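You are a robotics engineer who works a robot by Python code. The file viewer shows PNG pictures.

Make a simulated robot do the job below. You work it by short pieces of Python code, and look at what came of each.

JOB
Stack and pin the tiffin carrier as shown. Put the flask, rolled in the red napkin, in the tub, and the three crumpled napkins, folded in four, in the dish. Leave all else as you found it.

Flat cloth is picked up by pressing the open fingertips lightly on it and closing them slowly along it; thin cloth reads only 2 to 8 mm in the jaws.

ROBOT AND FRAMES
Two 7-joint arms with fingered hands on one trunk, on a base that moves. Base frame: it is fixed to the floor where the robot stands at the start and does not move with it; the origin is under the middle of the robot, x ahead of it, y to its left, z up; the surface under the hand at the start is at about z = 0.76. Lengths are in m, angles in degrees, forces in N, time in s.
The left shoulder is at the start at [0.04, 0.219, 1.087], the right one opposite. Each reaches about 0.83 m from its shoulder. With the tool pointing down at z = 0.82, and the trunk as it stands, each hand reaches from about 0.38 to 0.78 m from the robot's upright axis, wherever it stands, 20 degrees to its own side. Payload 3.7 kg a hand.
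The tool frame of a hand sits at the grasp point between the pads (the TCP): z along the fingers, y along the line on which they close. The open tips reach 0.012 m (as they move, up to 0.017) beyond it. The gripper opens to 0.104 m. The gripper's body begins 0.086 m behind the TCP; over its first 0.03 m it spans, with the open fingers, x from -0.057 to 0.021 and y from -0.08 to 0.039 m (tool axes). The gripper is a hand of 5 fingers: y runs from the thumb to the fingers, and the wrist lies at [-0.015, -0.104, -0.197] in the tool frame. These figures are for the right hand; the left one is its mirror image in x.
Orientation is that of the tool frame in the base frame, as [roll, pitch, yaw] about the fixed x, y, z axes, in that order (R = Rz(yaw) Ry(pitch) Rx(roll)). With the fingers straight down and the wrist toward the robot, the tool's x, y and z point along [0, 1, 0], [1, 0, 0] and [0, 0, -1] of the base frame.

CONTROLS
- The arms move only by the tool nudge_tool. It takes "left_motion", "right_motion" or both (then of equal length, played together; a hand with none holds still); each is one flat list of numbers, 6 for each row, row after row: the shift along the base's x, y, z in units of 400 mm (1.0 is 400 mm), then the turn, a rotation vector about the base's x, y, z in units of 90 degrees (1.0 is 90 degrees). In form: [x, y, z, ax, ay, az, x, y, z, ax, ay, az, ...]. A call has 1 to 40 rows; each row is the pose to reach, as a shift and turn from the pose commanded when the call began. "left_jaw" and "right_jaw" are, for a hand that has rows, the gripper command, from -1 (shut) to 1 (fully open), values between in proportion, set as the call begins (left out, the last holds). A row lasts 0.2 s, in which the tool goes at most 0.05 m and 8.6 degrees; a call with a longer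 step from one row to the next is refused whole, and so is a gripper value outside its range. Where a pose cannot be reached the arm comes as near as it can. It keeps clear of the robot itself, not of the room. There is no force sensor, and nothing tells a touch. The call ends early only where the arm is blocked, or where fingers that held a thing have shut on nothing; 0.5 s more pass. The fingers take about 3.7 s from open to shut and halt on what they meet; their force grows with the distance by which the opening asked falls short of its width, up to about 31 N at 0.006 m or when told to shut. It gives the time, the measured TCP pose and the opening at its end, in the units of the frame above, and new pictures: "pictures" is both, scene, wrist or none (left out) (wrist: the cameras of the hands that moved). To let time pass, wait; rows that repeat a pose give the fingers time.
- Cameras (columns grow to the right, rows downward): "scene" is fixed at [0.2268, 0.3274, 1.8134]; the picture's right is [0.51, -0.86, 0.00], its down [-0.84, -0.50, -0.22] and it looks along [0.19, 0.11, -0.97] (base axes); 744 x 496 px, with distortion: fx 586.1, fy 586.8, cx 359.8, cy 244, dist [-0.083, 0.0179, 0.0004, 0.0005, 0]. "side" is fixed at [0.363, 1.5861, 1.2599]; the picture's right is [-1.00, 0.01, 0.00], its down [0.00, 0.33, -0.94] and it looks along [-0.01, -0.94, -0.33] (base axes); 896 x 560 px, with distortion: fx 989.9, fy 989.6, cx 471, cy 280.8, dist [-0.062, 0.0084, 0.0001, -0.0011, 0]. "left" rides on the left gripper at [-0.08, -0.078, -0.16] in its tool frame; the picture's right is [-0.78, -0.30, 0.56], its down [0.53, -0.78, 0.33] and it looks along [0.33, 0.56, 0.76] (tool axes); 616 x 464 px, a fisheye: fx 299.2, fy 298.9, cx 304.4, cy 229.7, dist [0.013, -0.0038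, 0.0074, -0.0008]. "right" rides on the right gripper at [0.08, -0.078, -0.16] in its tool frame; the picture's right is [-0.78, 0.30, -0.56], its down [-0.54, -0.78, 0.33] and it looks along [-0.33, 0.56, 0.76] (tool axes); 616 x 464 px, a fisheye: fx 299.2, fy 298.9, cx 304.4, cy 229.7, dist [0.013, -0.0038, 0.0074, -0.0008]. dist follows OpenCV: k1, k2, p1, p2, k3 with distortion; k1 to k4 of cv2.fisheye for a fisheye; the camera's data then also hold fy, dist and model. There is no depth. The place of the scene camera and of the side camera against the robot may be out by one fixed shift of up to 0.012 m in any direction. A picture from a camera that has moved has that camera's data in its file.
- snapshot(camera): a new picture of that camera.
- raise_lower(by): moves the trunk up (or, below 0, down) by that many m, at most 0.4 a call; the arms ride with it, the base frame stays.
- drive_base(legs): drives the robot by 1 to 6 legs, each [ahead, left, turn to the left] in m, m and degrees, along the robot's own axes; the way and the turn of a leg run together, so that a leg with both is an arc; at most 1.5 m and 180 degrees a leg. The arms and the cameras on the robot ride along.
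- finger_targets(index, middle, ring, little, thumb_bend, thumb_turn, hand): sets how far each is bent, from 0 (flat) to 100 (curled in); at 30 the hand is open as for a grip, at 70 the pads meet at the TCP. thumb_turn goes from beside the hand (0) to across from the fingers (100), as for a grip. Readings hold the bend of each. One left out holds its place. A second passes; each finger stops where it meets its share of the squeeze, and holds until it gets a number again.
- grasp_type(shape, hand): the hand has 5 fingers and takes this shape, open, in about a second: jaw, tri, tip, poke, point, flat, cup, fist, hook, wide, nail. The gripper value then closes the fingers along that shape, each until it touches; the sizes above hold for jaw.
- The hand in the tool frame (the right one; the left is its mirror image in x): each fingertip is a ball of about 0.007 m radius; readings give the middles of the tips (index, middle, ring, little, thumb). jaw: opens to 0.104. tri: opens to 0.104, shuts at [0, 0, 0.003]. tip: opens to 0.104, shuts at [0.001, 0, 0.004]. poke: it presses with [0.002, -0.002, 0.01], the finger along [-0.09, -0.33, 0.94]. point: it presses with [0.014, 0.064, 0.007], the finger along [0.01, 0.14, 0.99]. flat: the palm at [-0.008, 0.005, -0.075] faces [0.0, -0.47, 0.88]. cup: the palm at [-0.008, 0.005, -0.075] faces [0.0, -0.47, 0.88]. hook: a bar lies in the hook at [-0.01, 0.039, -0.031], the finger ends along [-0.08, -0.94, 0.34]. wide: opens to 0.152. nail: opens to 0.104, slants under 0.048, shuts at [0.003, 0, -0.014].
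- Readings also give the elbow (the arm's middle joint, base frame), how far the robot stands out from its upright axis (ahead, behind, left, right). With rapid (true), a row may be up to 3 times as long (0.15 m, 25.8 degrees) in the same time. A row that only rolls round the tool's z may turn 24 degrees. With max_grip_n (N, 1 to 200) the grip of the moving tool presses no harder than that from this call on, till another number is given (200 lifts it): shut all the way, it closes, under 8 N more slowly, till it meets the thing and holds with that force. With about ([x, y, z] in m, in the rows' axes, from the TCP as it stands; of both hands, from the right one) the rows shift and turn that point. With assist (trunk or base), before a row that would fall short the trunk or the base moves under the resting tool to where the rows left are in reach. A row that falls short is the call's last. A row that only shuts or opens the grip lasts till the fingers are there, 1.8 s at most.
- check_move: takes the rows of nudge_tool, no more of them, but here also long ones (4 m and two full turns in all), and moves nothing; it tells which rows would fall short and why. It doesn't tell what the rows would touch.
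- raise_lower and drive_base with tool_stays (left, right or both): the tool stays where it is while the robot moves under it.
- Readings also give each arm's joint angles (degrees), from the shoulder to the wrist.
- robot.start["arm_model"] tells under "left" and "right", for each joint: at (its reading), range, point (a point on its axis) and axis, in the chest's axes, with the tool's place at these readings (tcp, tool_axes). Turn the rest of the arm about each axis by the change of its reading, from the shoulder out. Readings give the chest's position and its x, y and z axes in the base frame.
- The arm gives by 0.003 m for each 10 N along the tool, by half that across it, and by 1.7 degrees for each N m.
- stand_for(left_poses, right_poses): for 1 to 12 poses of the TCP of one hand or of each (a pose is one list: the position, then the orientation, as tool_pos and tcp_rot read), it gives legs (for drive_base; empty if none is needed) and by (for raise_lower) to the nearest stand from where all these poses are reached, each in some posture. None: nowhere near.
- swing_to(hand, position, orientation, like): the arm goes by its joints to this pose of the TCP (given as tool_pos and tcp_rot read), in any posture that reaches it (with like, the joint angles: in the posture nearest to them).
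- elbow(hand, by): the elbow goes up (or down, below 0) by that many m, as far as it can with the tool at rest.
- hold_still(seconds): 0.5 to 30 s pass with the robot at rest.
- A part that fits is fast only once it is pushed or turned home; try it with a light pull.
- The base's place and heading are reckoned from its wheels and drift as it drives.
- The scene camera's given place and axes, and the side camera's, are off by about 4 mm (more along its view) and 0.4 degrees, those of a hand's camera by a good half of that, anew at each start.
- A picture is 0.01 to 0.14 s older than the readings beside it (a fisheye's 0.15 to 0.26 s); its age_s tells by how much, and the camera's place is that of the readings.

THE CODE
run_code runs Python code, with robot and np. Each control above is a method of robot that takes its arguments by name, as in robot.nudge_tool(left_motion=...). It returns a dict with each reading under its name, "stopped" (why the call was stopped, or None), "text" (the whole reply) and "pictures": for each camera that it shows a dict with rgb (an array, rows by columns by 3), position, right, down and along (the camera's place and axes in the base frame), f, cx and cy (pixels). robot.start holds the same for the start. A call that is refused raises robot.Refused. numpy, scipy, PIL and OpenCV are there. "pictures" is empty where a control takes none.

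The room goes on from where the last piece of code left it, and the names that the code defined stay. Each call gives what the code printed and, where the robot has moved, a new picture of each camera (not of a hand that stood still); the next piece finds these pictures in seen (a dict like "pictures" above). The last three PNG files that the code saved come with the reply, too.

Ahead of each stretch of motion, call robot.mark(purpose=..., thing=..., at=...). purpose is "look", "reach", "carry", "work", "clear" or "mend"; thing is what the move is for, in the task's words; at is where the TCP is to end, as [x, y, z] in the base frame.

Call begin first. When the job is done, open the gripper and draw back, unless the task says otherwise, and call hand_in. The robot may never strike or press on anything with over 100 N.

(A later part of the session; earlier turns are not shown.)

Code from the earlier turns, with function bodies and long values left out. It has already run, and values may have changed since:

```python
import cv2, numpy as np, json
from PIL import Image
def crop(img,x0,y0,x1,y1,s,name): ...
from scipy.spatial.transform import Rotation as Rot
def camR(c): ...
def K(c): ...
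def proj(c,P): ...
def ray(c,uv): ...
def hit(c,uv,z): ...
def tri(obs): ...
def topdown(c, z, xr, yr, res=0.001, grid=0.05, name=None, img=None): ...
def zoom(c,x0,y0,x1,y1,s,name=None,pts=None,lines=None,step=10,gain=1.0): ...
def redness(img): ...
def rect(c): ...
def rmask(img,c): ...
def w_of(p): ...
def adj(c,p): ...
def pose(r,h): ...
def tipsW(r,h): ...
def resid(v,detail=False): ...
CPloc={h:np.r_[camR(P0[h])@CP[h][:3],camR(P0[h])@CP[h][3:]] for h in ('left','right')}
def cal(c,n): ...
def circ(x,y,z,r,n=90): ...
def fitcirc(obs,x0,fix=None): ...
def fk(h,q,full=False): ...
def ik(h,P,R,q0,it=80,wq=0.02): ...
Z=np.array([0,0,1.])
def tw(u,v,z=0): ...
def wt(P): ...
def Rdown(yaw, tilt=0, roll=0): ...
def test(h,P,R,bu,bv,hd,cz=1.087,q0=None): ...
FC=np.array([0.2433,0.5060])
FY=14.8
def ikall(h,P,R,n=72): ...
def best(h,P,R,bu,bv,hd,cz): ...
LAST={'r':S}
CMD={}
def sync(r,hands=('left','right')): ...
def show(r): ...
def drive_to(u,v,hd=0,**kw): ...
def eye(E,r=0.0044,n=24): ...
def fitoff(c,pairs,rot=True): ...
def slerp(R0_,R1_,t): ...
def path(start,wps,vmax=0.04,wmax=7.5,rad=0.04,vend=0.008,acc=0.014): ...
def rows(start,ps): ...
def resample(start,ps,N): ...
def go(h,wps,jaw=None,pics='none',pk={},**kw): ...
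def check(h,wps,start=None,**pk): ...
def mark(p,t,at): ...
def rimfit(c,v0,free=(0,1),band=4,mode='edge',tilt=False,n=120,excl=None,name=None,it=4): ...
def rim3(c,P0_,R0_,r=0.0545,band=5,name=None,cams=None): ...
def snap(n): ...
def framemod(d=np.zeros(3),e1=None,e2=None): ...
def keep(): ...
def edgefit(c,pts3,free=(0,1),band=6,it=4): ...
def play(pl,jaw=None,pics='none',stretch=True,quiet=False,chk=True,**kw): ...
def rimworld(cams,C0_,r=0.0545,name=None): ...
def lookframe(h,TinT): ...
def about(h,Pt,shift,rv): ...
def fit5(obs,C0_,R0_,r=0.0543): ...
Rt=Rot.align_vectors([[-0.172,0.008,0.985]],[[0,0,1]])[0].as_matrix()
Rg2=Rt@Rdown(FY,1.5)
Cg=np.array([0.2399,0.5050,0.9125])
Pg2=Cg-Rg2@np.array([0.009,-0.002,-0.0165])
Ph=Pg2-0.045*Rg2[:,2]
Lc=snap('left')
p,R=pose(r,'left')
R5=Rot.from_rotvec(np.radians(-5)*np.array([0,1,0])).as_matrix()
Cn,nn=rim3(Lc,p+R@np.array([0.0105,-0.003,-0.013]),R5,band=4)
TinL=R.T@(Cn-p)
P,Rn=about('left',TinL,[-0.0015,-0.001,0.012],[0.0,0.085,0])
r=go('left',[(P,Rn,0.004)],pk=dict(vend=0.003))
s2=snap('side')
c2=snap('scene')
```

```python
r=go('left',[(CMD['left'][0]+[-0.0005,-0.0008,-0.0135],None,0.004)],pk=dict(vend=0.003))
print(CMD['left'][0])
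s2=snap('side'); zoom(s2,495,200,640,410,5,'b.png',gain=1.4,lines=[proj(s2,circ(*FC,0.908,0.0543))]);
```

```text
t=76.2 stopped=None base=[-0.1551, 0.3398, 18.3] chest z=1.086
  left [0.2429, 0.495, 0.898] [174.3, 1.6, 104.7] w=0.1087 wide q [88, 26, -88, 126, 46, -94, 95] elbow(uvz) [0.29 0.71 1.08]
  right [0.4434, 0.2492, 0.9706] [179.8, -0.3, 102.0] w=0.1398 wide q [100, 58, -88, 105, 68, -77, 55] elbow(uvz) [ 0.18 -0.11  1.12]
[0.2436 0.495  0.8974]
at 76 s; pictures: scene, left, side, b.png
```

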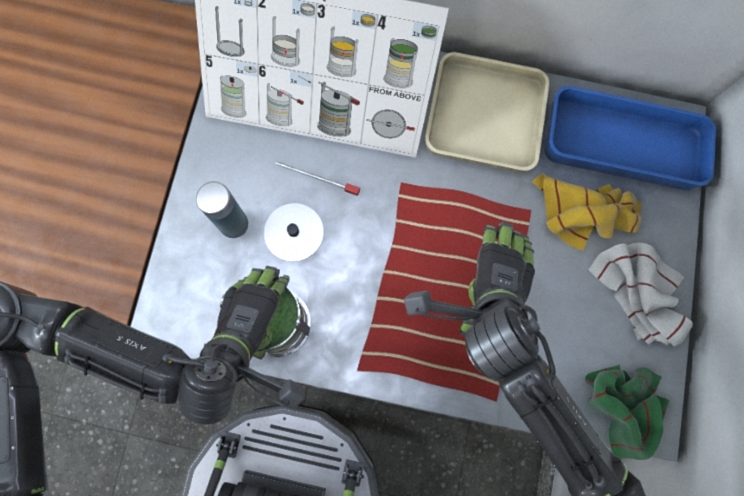

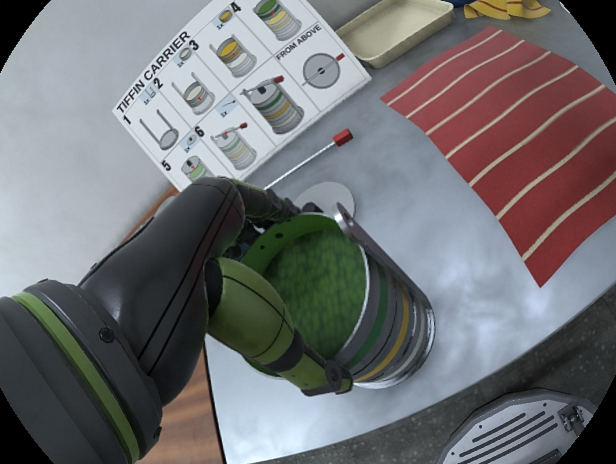

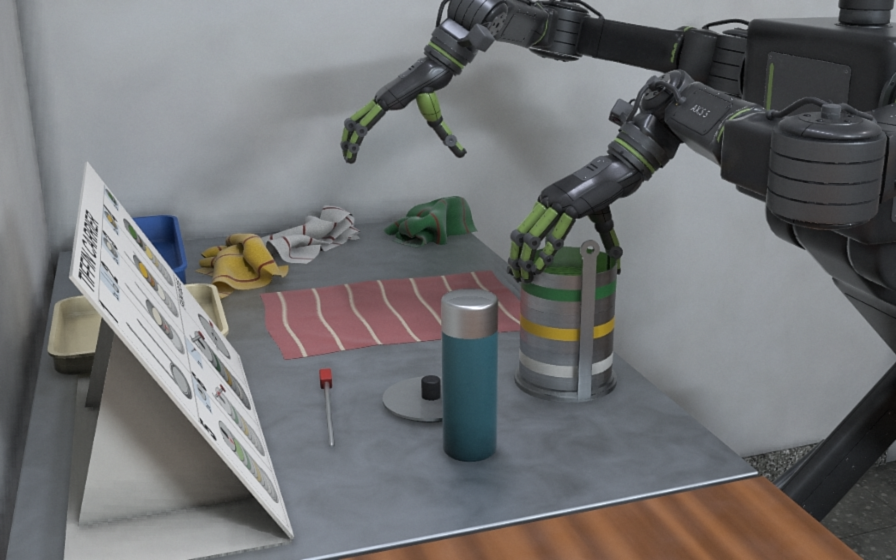

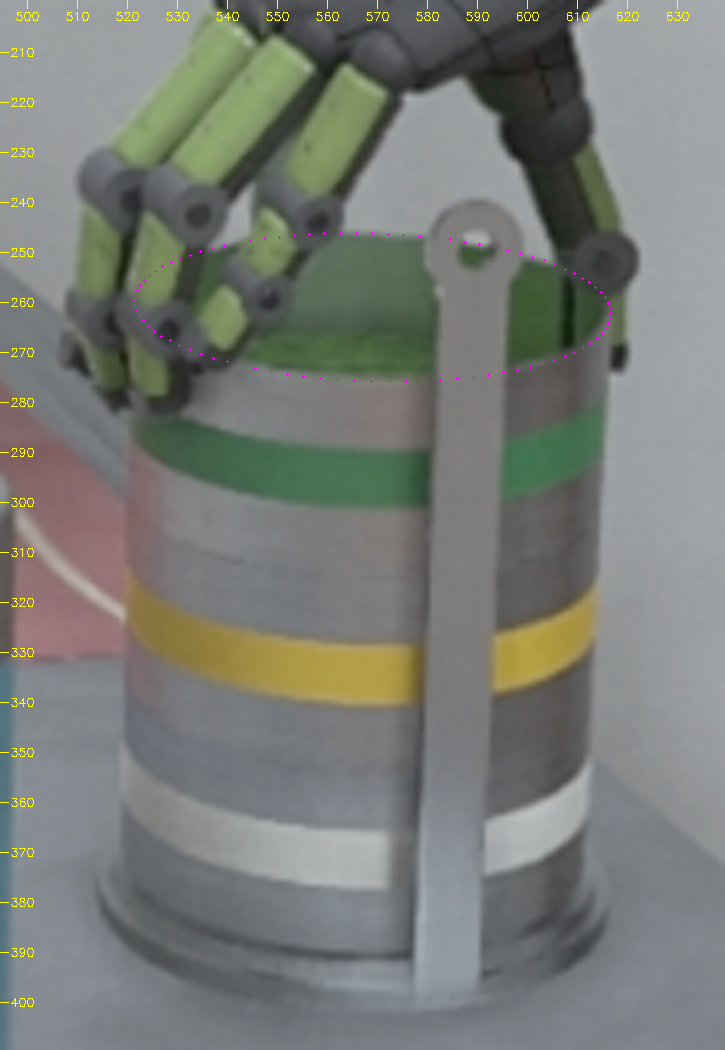

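```python
mark('clear','green tin',tw(0.39,0.70,0.90))
P=CMD['left'][0]
play({'left':[(P+[0,0,0.0007*k],CMD['left'][1]) for k in (1,2,3,4)]},jaw={'left':0.8},quiet=True)
P=CMD['left'][0]
r=go('left',[(P+[0,0,0.09],None,0.03),(tw(0.39,0.60,0.99),Rdown(15,5)),(tw(0.39,0.70,0.90),Rdown(12,8))],pk=dict(rad=0.03),quiet=True)
LC=np.array([0.4017,0.5690,0]); Rl=Rdown(18.4+35); Pl=LC+0.002*Rl[:,0]+[0,0,0.783]
mark('reach','lid',Pl)
r=robot.grasp_type(shape='tri',hand='right'); LAST['r']=r; print(r['right_fingertips'])
r=go('right',[(tw(0.55,0.33,0.92),Rdown(18.4+28)),(Pl+[0,0,0.09],Rl),(Pl+[0,0,0.04],Rl)],jaw=0.0,pk=dict(rad=0.05))
print(r['right_fingertips'])
Rc=snap('right'); keep()
v=edgefit(Rc,[circ(0.4016,0.5695,0.768,0.0548)],band=8); zoom(Rc,170,170,420,400,4,'a.png',gain=1.3,lines=[proj(Rc,circ(0.4016,0.5695,0.768,0.0548)+v),proj(Rc,circ(0.4016,0.5695,0.79,0.0095,30)+v)]);
```

```text
[[0.0091, 0.0591, 0.0036], [-0.0089, 0.0581, 0.0031], [-0.0256, -0.0076, -0.0508], [-0.0378, -0.0091, -0.0555], [0.0012, -0.0593, 0.0012]]
t=85.9 stopped=None base=[-0.1551, 0.3398, 18.3] chest z=1.087
  left [0.1489, 0.7876, 0.8991] [172.3, 0.0, 101.9] w=0.1372 wide q [78, 88, -79, 130, 59, -55, 45] elbow(uvz) [0.03 0.91 1.09]
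  right [0.3992, 0.5688, 0.8238] [180.0, -0.3, 143.4] w=0.0517 tri q [84, 13, -92, 72, 67, -51, 31] elbow(uvz) [0.31 0.1  1.05]
[[0.0075, 0.0327, 0.0039], [-0.0087, 0.0326, 0.0029], [-0.0251, -0.0069, -0.0542], [-0.0363, -0.0079, -0.0622], [-0.0006, -0.034, 0.0029]]
shift mm [-2.  -1.2  0. ] n 74 inl 54
at 86 s; pictures: scene, right, left, side, a.png
```

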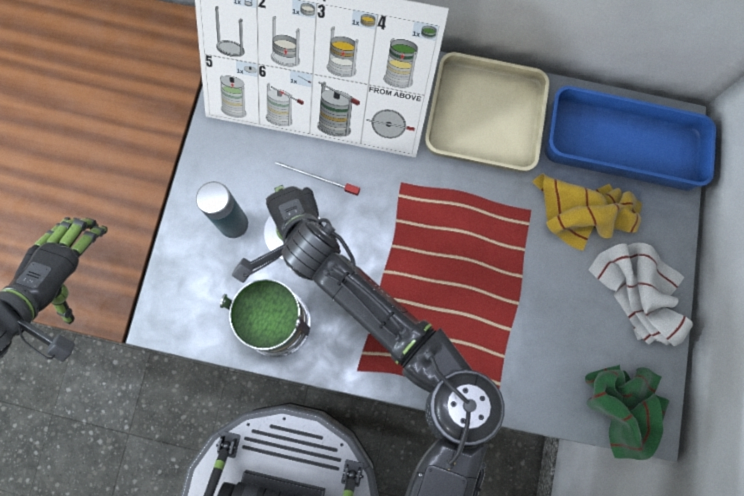

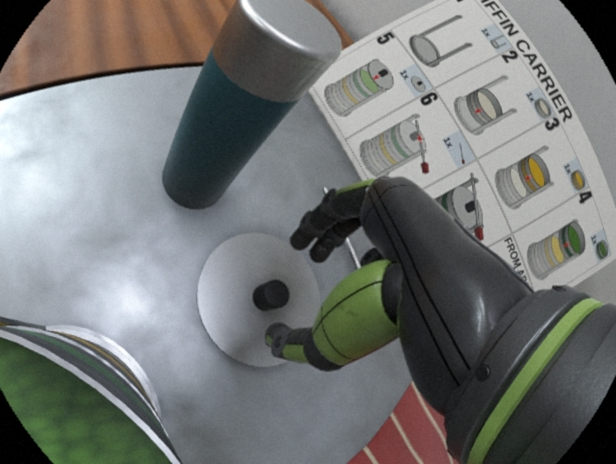

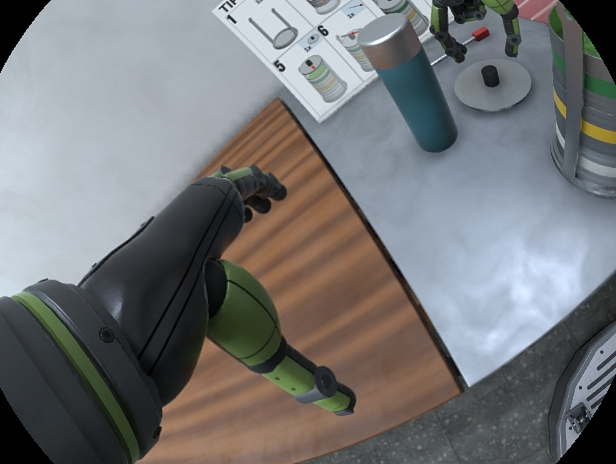

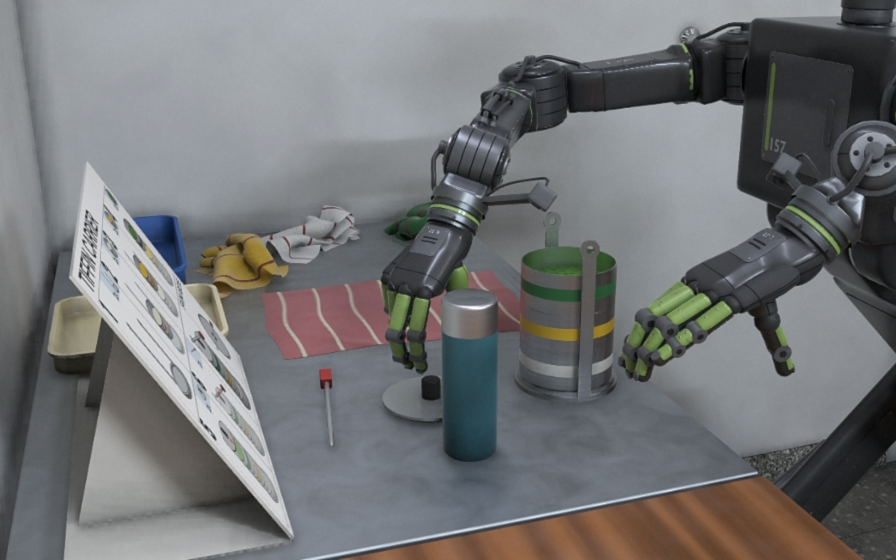

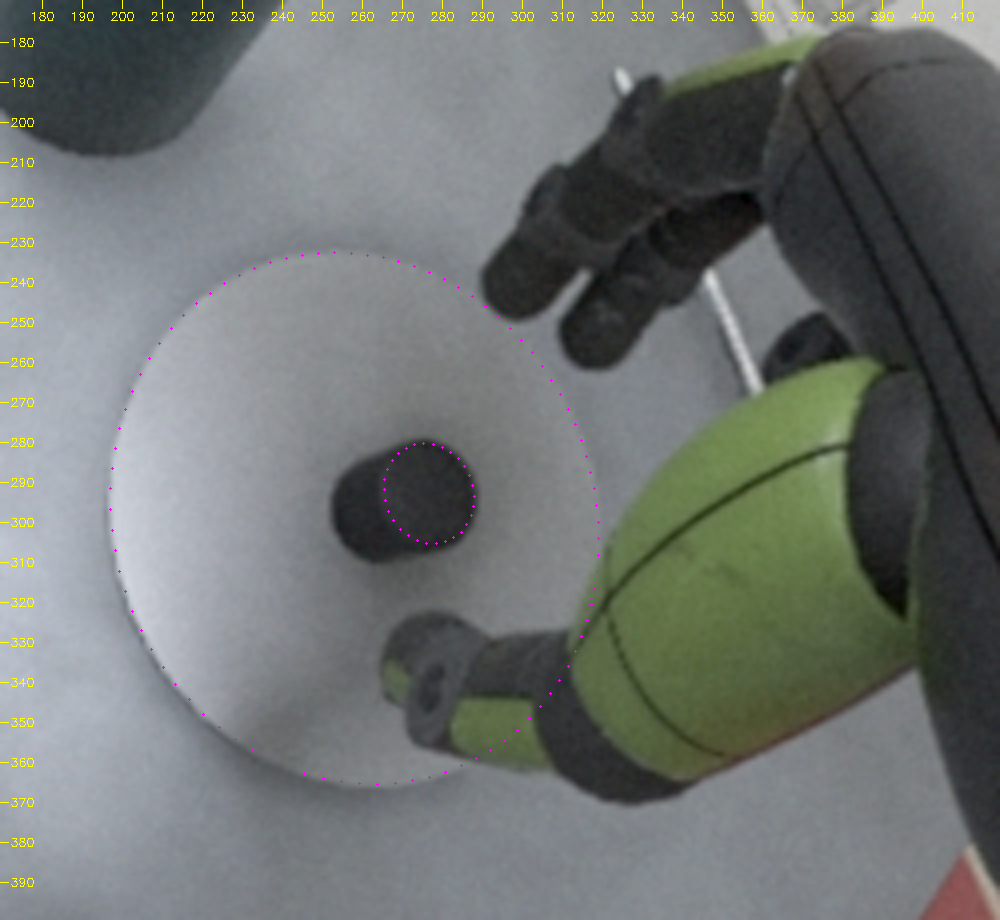

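```python
Pl=np.array([0.3996,0.5683,0.7838])+0.0005*Rl[:,0]
go('right',[(Pl,Rl,0.015)],quiet=True)
r=play({'right':[CMD['right']]*6},jaw={'right':-0.9},max_grip_n=12)
print(r['right_fingertips'])
assert 0.012<r['right_grip_width']<0.024
mark('carry','lid',[*FC,0.926])
r=go('right',[(Pl+[0,0,0.03],Rl,0.015),(Pl+[0,0,0.2],Rl),(np.r_[FC+[0.0,0.003],0.985],Rl)],pk=dict(rad=0.05,vmax=0.035))
Rc=snap('right'); s2=snap('side'); c2=snap('scene'); p,R=pose(r,'right')
L0c=np.r_[p[:2],p[2]-0.0158]
zoom(Rc,150,170,420,420,4,'a.png',gain=1.3,lines=[proj(Rc,circ(*L0c,0.0548))]+[proj(Rc,m) for m in framemod()])
zoom(s2,495,150,640,300,6,'b.png',gain=1.4,lines=[proj(s2,circ(*L0c,0.0548))])
zoom(c2,200,255,330,370,7,'c.png',lines=[proj(c2,m) for m in [circ(*L0c,0.0548)]]); print(L0c)
```

```text
t=89.2 stopped=None base=[-0.1551, 0.3398, 18.3] chest z=1.087
  left [0.1491, 0.7876, 0.8992] [172.3, 0.0, 101.9] w=0.1372 wide q [78, 88, -79, 130, 59, -55, 45] elbow(uvz) [0.03 0.91 1.09]
  right [0.3991, 0.5669, 0.7847] [179.9, -0.3, 143.4] w=0.0148 tri q [80, 13, -93, 70, 64, -48, 31] elbow(uvz) [0.31 0.1  1.03]
[[0.0085, 0.0109, 0.0045], [-0.009, 0.0152, 0.0045], [-0.0253, -0.0055, -0.0649], [-0.037, -0.0062, -0.0698], [-0.0003, -0.0155, 0.0023]]
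t=92.3 stopped=None base=[-0.1551, 0.3398, 18.3] chest z=1.086
  left [0.1492, 0.7877, 0.8991] [172.3, 0.0, 101.9] w=0.1372 wide q [78, 88, -79, 130, 59, -55, 45] elbow(uvz) [0.03 0.91 1.08]
  right [0.243, 0.5074, 0.9862] [179.7, -0.4, 143.3] w=0.0144 tri q [102, 25, -84, 113, 74, -74, 58] elbow(uvz) [0.29 0.04 1.15]
[0.243  0.5074 0.9704]
at 92 s; pictures: scene, right, side, a.png, b.png, c.png
```

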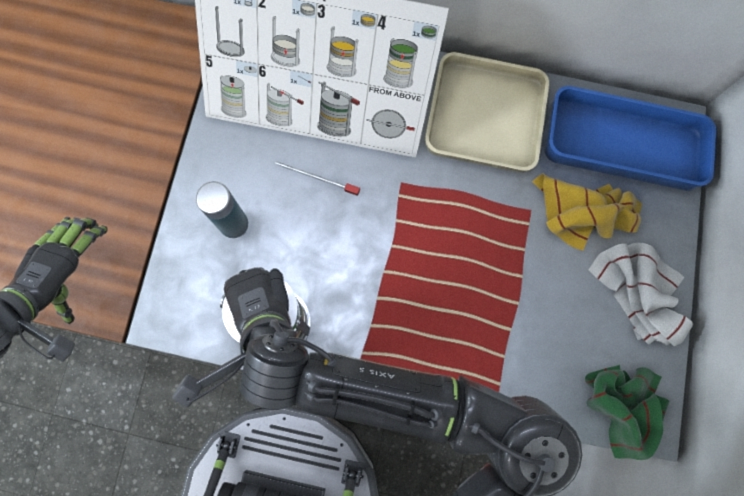

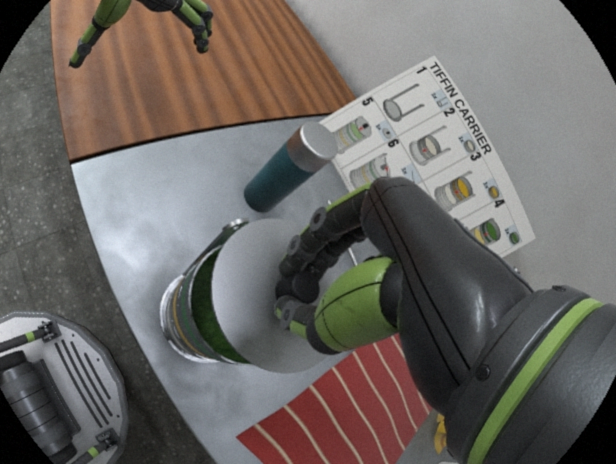

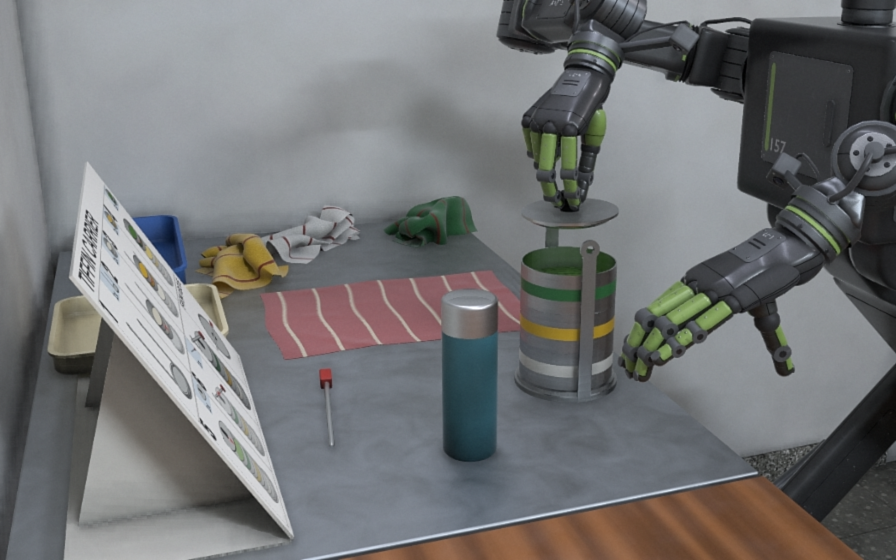

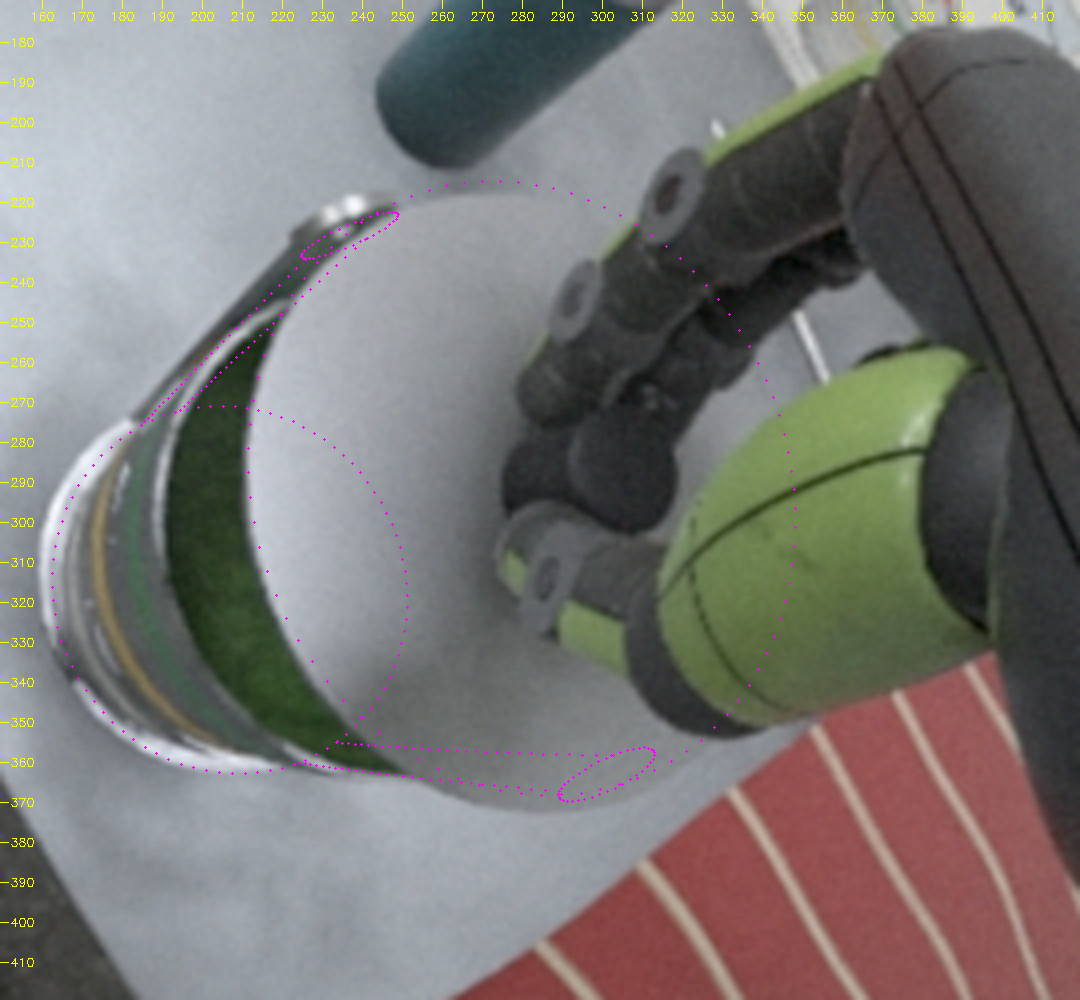

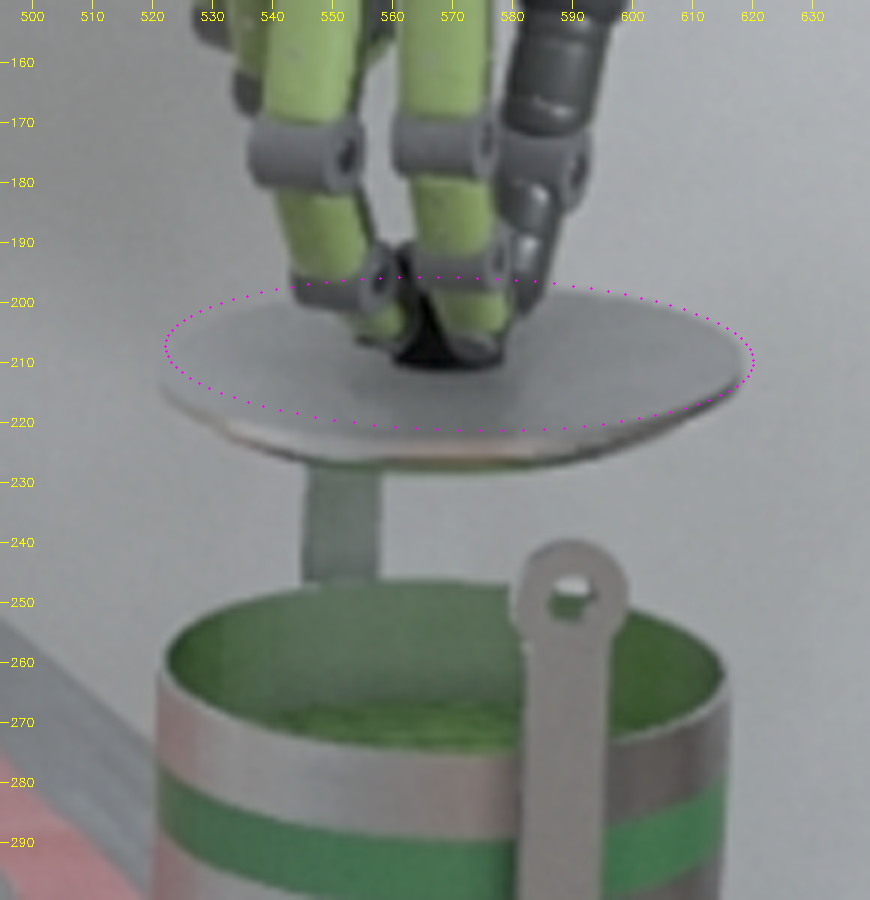

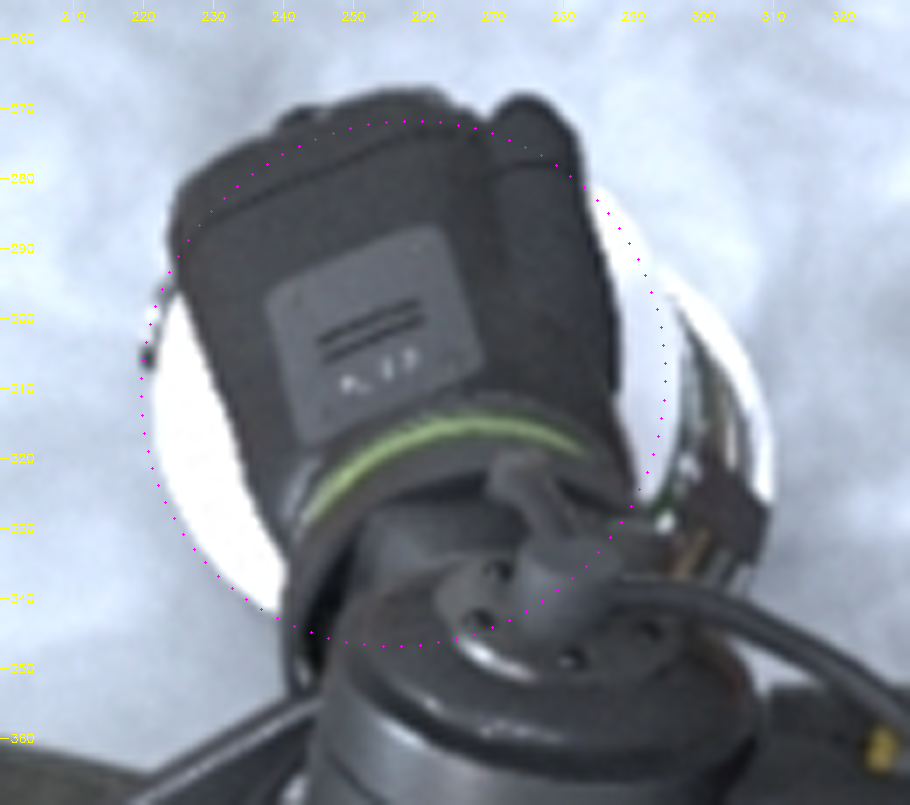

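```python
P=CMD['right'][0]+[-0.0005,0.001,0]
r=go('right',[(P+[0,0,-0.006],None,0.007,0.003),(P+[0,0,-0.045],None,0.012),(P+[0,0,-0.0595],None,0.005)],pk=dict(vend=0.003))
print(CMD['right'][0])
s2=snap('side'); zoom(s2,495,190,640,320,7,'b.png',gain=1.4,lines=[proj(s2,circ(*FC,0.911,0.0545))]);
```

```text
t=94.1 stopped=None base=[-0.1551, 0.3398, 18.3] chest z=1.087
  left [0.1488, 0.7875, 0.8993] [172.3, 0.0, 101.9] w=0.1372 wide q [78, 88, -79, 130, 59, -54, 45] elbow(uvz) [0.03 0.91 1.09]
  right [0.2429, 0.5082, 0.9289] [179.6, -0.4, 143.4] w=0.0156 tri q [96, 25, -89, 115, 65, -70, 61] elbow(uvz) [0.29 0.04 1.12]
[0.2428 0.51   0.9255]
at 94 s; pictures: scene, right, side, b.png
```

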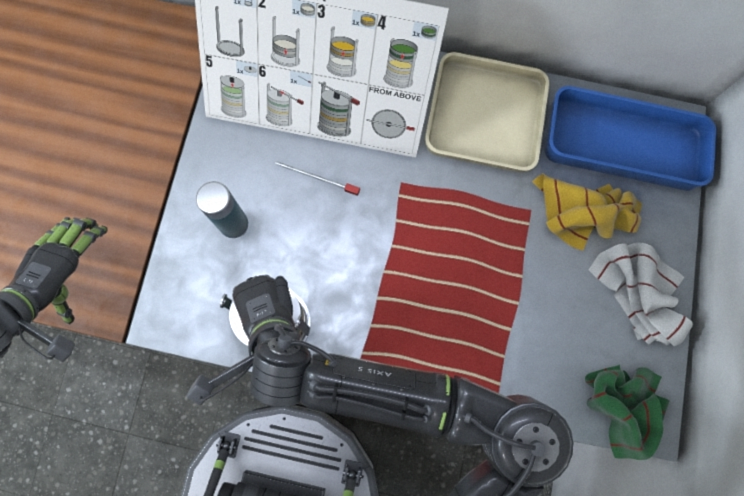

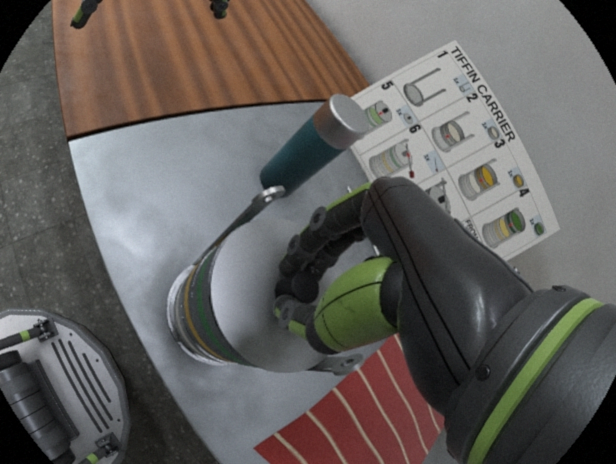

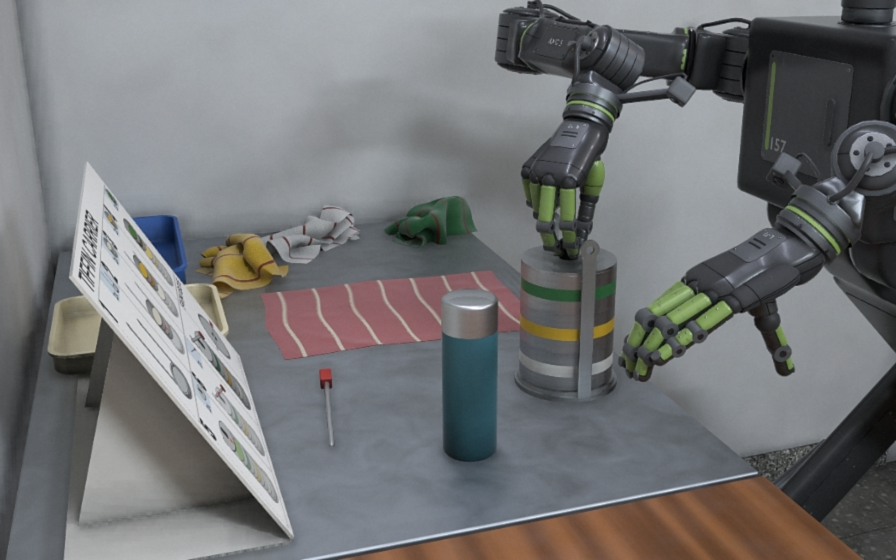

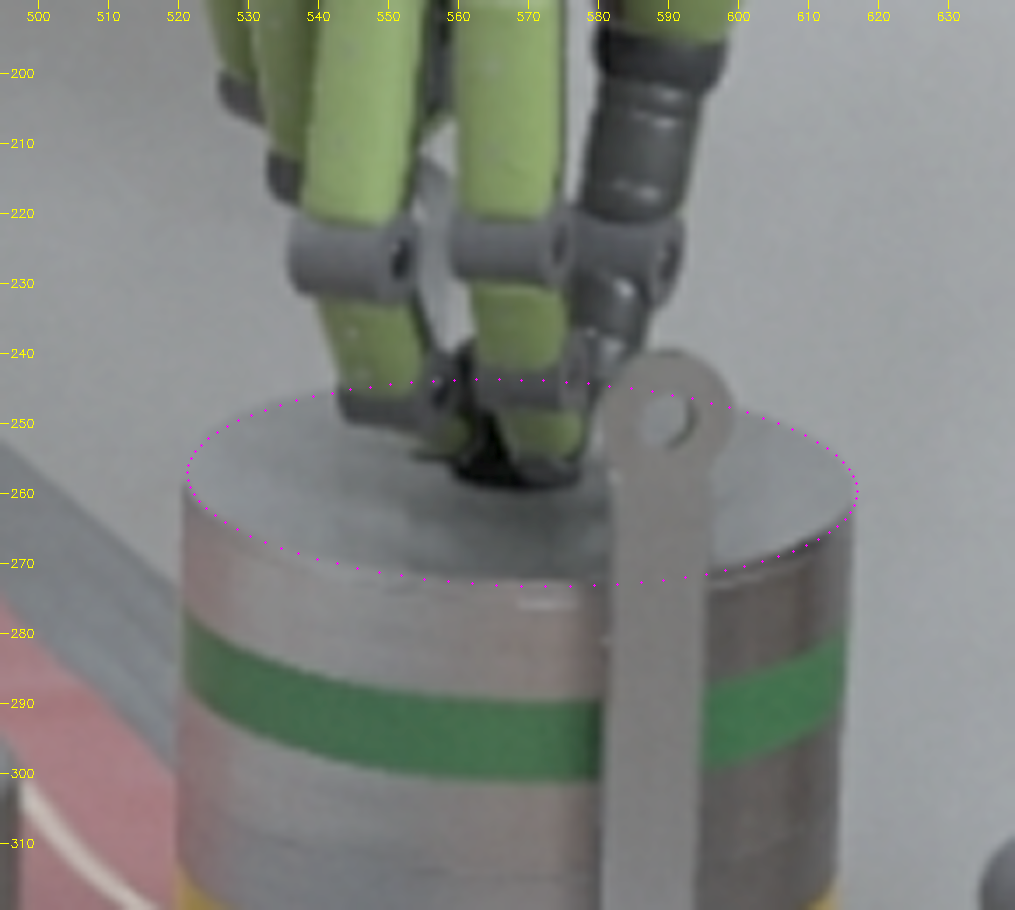

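```python
mark('clear','lid',[*FC,0.98])
P=CMD['right'][0]
play({'right':[(P+[0,0,0.001*k],CMD['right'][1]) for k in (1,2,3,4)]},jaw={'right':-0.25},quiet=True)
Rp=Rdown(9.3); Pp=np.array([0.5273,0.5165,0.7715])-0.002*Rp[:,0]
mark('reach','pin',Pp)
P=CMD['right'][0]
r=go('right',[(P+[0,0,0.06],None,0.03),(tw(0.52,0.35,0.97),Rdown(30)),(Pp+[0,0,0.09],Rp),(Pp+[0,0,0.035],Rp)],pk=dict(rad=0.05))
print(r['right_fingertips'])
Rc=snap('right'); s2=snap('side'); c2=snap('scene'); keep()
def pinmod(Hc,d,up=Z,L=0.146):
    s=np.cross(up,d); s/=np.linalg.norm(s); u_=np.cross(d,s); t=np.linspace(-1,1,9)[:,None]; m=[]
    for a in(-1,1):
        for b in(-1,1):
            m.append(Hc+t*0.014*d+a*0.007*s+b*0.007*u_); m.append(Hc+a*0.014*d+t*0.007*s+b*0.007*u_); m.append(Hc+a*0.014*d+b*0.007*s+t*0.007*u_)
    m.append(Hc+np.linspace(0.014,0.014+L,40)[:,None]*d); return m
Hc=np.array([0.5273,0.5165,0.766]); d=np.array([0.5017,0.6739,0.7615])-Hc; d/=np.linalg.norm(d)
zoom(Rc,60,140,360,360,4,'a.png',gain=1.3,lines=[proj(Rc,m) for m in pinmod(Hc,d)])
zoom(s2,500,200,640,330,6,'b.png',gain=1.4,lines=[proj(s2,m) for m in framemod()])
zoom(c2,205,270,325,370,8,'c.png',lines=[proj(c2,m) for m in framemod()]);
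```

```text
t=98.3 stopped=None base=[-0.1551, 0.3398, 18.3] chest z=1.085
  left [0.1491, 0.7876, 0.8993] [172.3, -0.1, 101.9] w=0.1372 wide q [78, 88, -79, 130, 59, -55, 45] elbow(uvz) [0.03 0.91 1.08]
  right [0.5277, 0.5129, 0.8068] [179.9, 0.1, 99.4] w=0.0388 tri q [84, 3, -96, 42, 59, -58, 59] elbow(uvz) [0.32 0.15 1.05]
[[0.0089, 0.0257, 0.0043], [-0.0083, 0.0268, 0.0039], [-0.0261, -0.007, -0.0551], [-0.0358, -0.0081, -0.0618], [0.0004, -0.0281, 0.0026]]
at 98 s; pictures: scene, right, side, a.png, b.png, c.png
```

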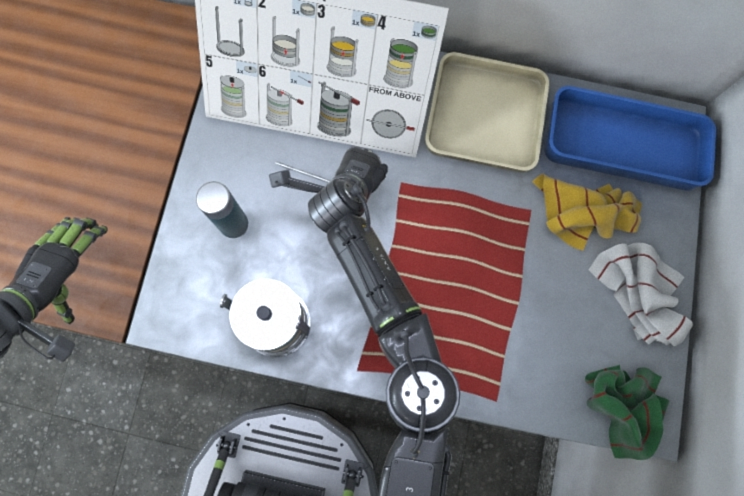

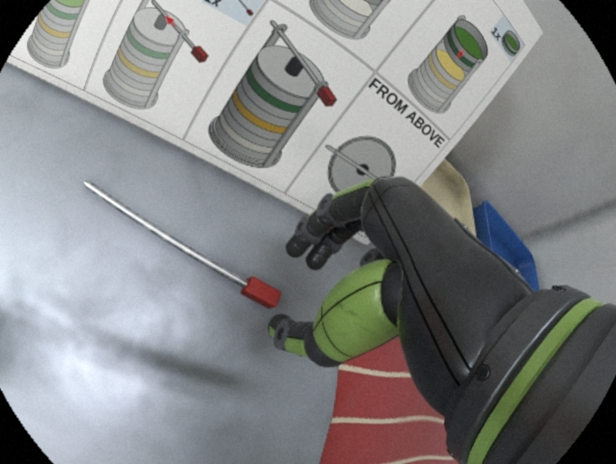

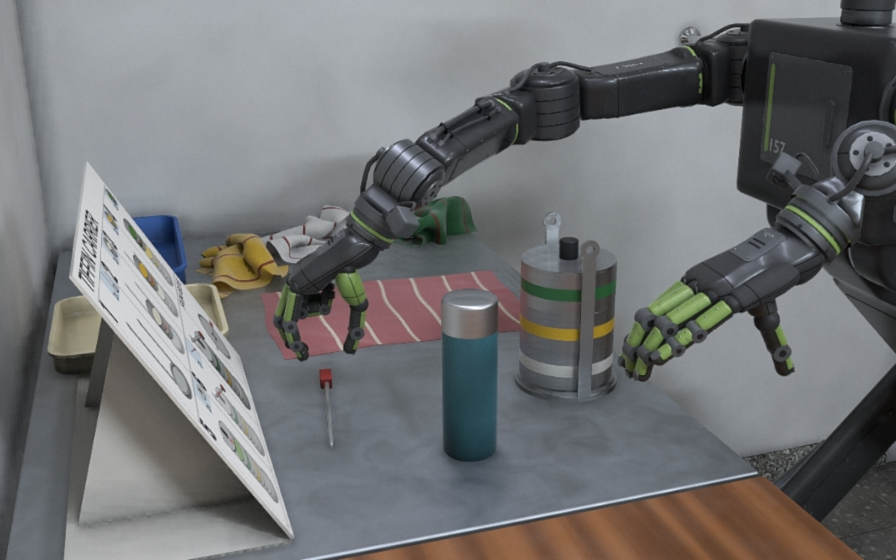

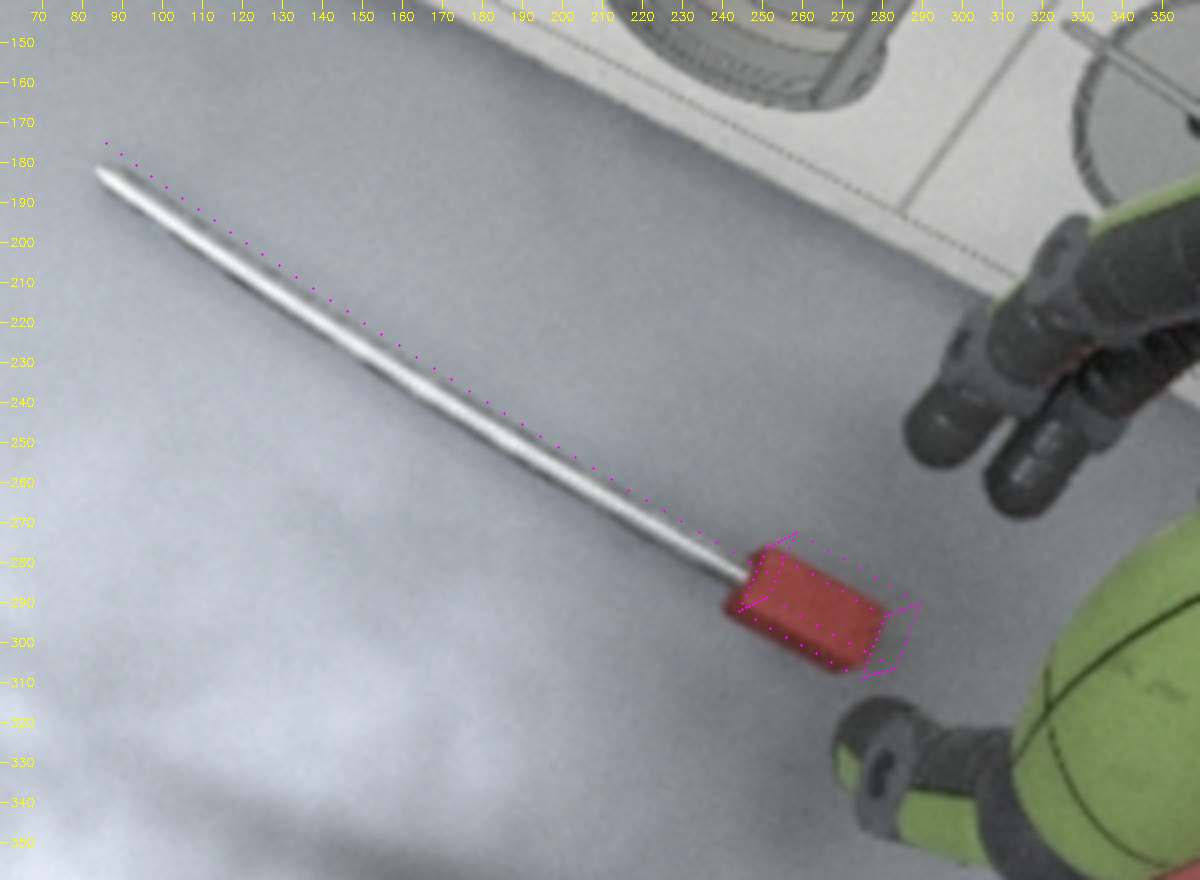

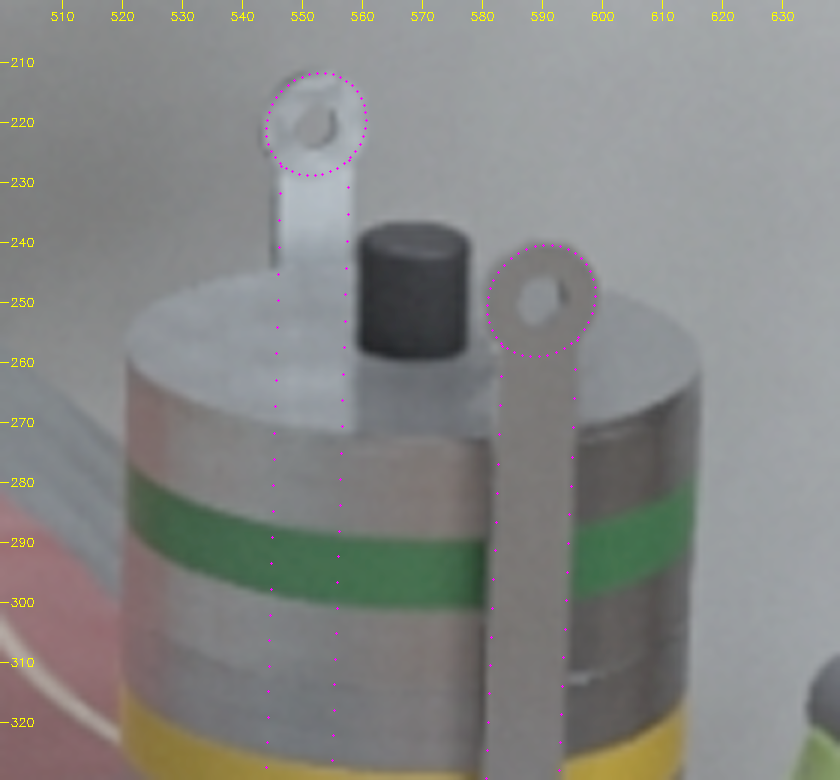

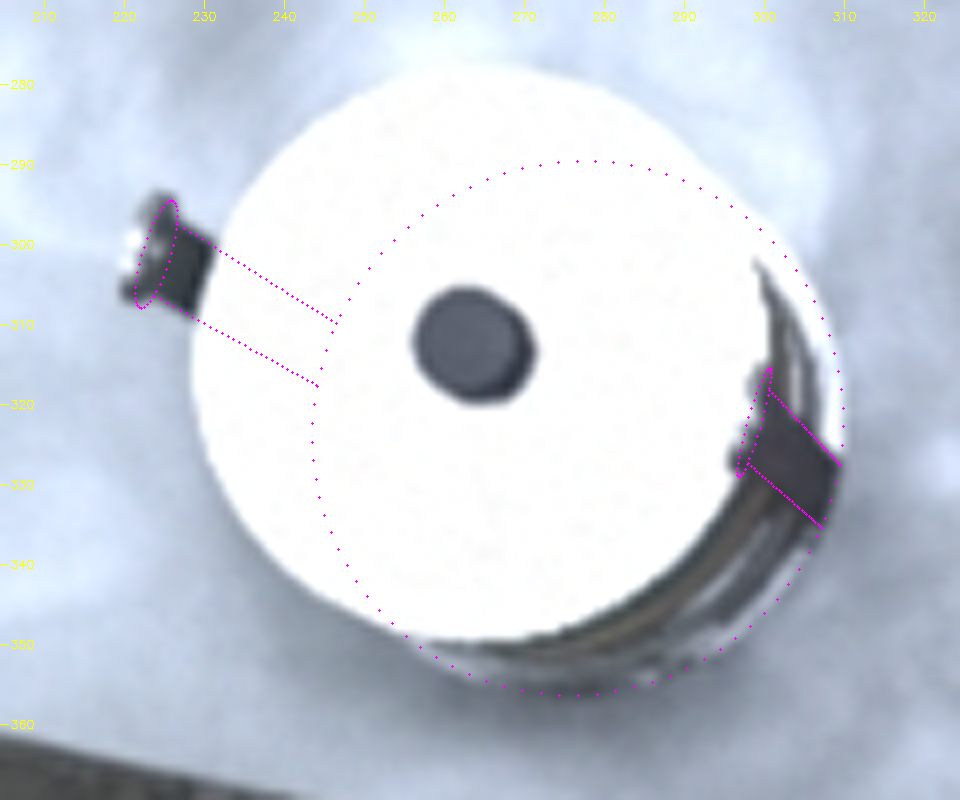

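```python
print(hit(Rc,[(253,275.5),(281.5,291.5),(275,307),(246.5,290)],0.7725), hit(Rc,(83.5,181.5),0.761),hit(Rc,(246,284),0.7655))
zoom(s2,275,320,375,400,10,'b.png',gain=1.4,pts=proj(s2,tipsW(LAST['r'],'right')))
zoom(Rc,225,260,300,320,12,'a.png',gain=1.5);
```

```text
[[0.5271 0.5339 0.7725]
 [0.5318 0.5089 0.7725]
 [0.5185 0.5071 0.7725]
 [0.5151 0.532  0.7725]] [0.4972 0.6722 0.761 ] [0.5214 0.5331 0.7655]
at 98 s; pictures: b.png, a.png
```

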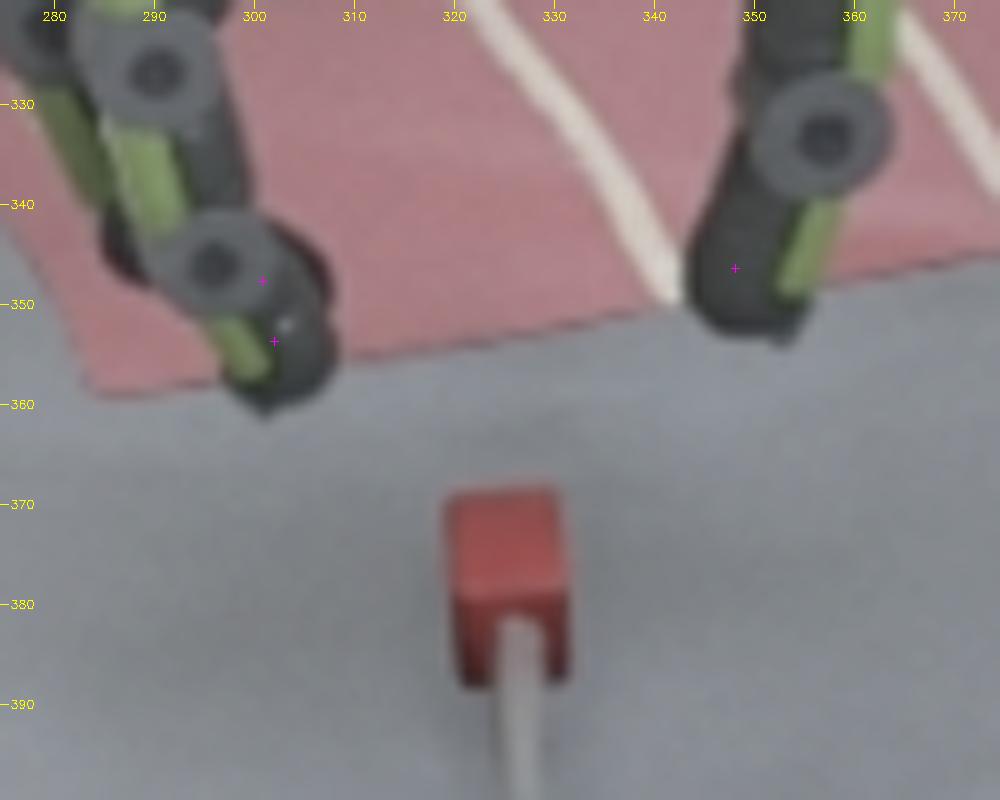

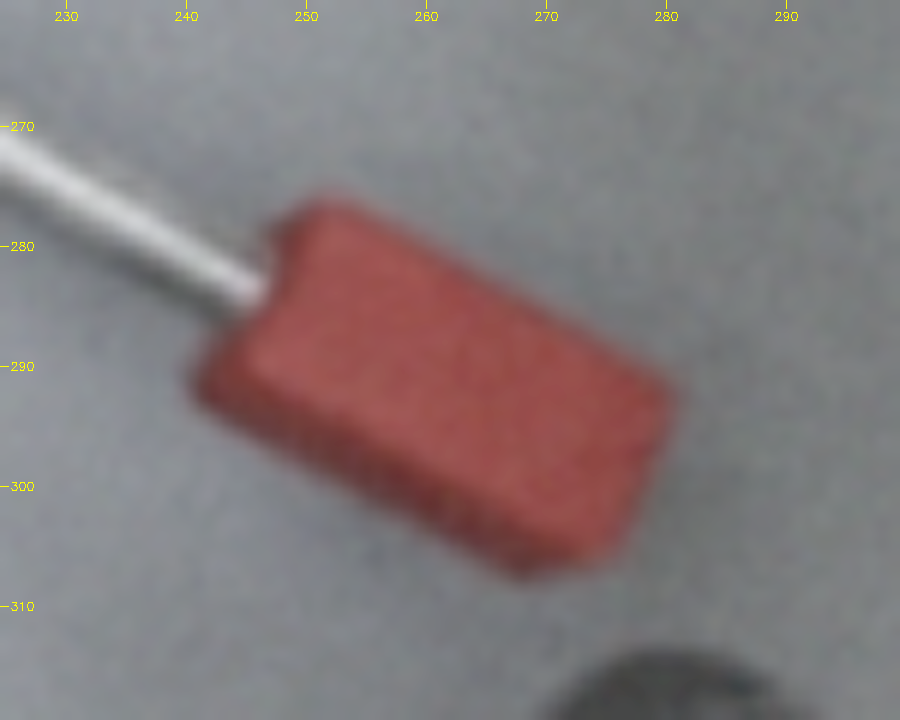

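```python
r=LAST['r']; T=tipsW(r,'right')
def ball(c,P,rad=0.007):
    d=P-c['position']; d/=np.linalg.norm(d); a=np.cross(d,Z); a/=np.linalg.norm(a); b=np.cross(d,a); t=np.linspace(0,2*np.pi,30)[:,None]
    return proj(c,P+rad*(np.cos(t)*a+np.sin(t)*b))
raw=seen['right']
a=zoom(Rc,250,220,350,350,5,gain=1.6,lines=[ball(Rc,T[i]) for i in(0,1,4)])
b=zoom(raw,250,220,350,350,5,gain=1.6,lines=[ball(raw,T[i]) for i in(0,1,4)])
Image.fromarray(np.hstack([a,b])).save('a.png')
print(CPloc, hit(raw,[(252,275.5),(280.7,292),(275,306.5),(245.5,290)],0.7725).mean(0))
```

```text
{'left': array([ 0.0006,  0.0008, -0.0012, -0.0054, -0.0009, -0.0025]), 'right': array([-0.0004,  0.0003, -0.    ,  0.0023, -0.0034, -0.0029])} [0.5234 0.5199 0.7725]
at 98 s; pictures: a.png
```

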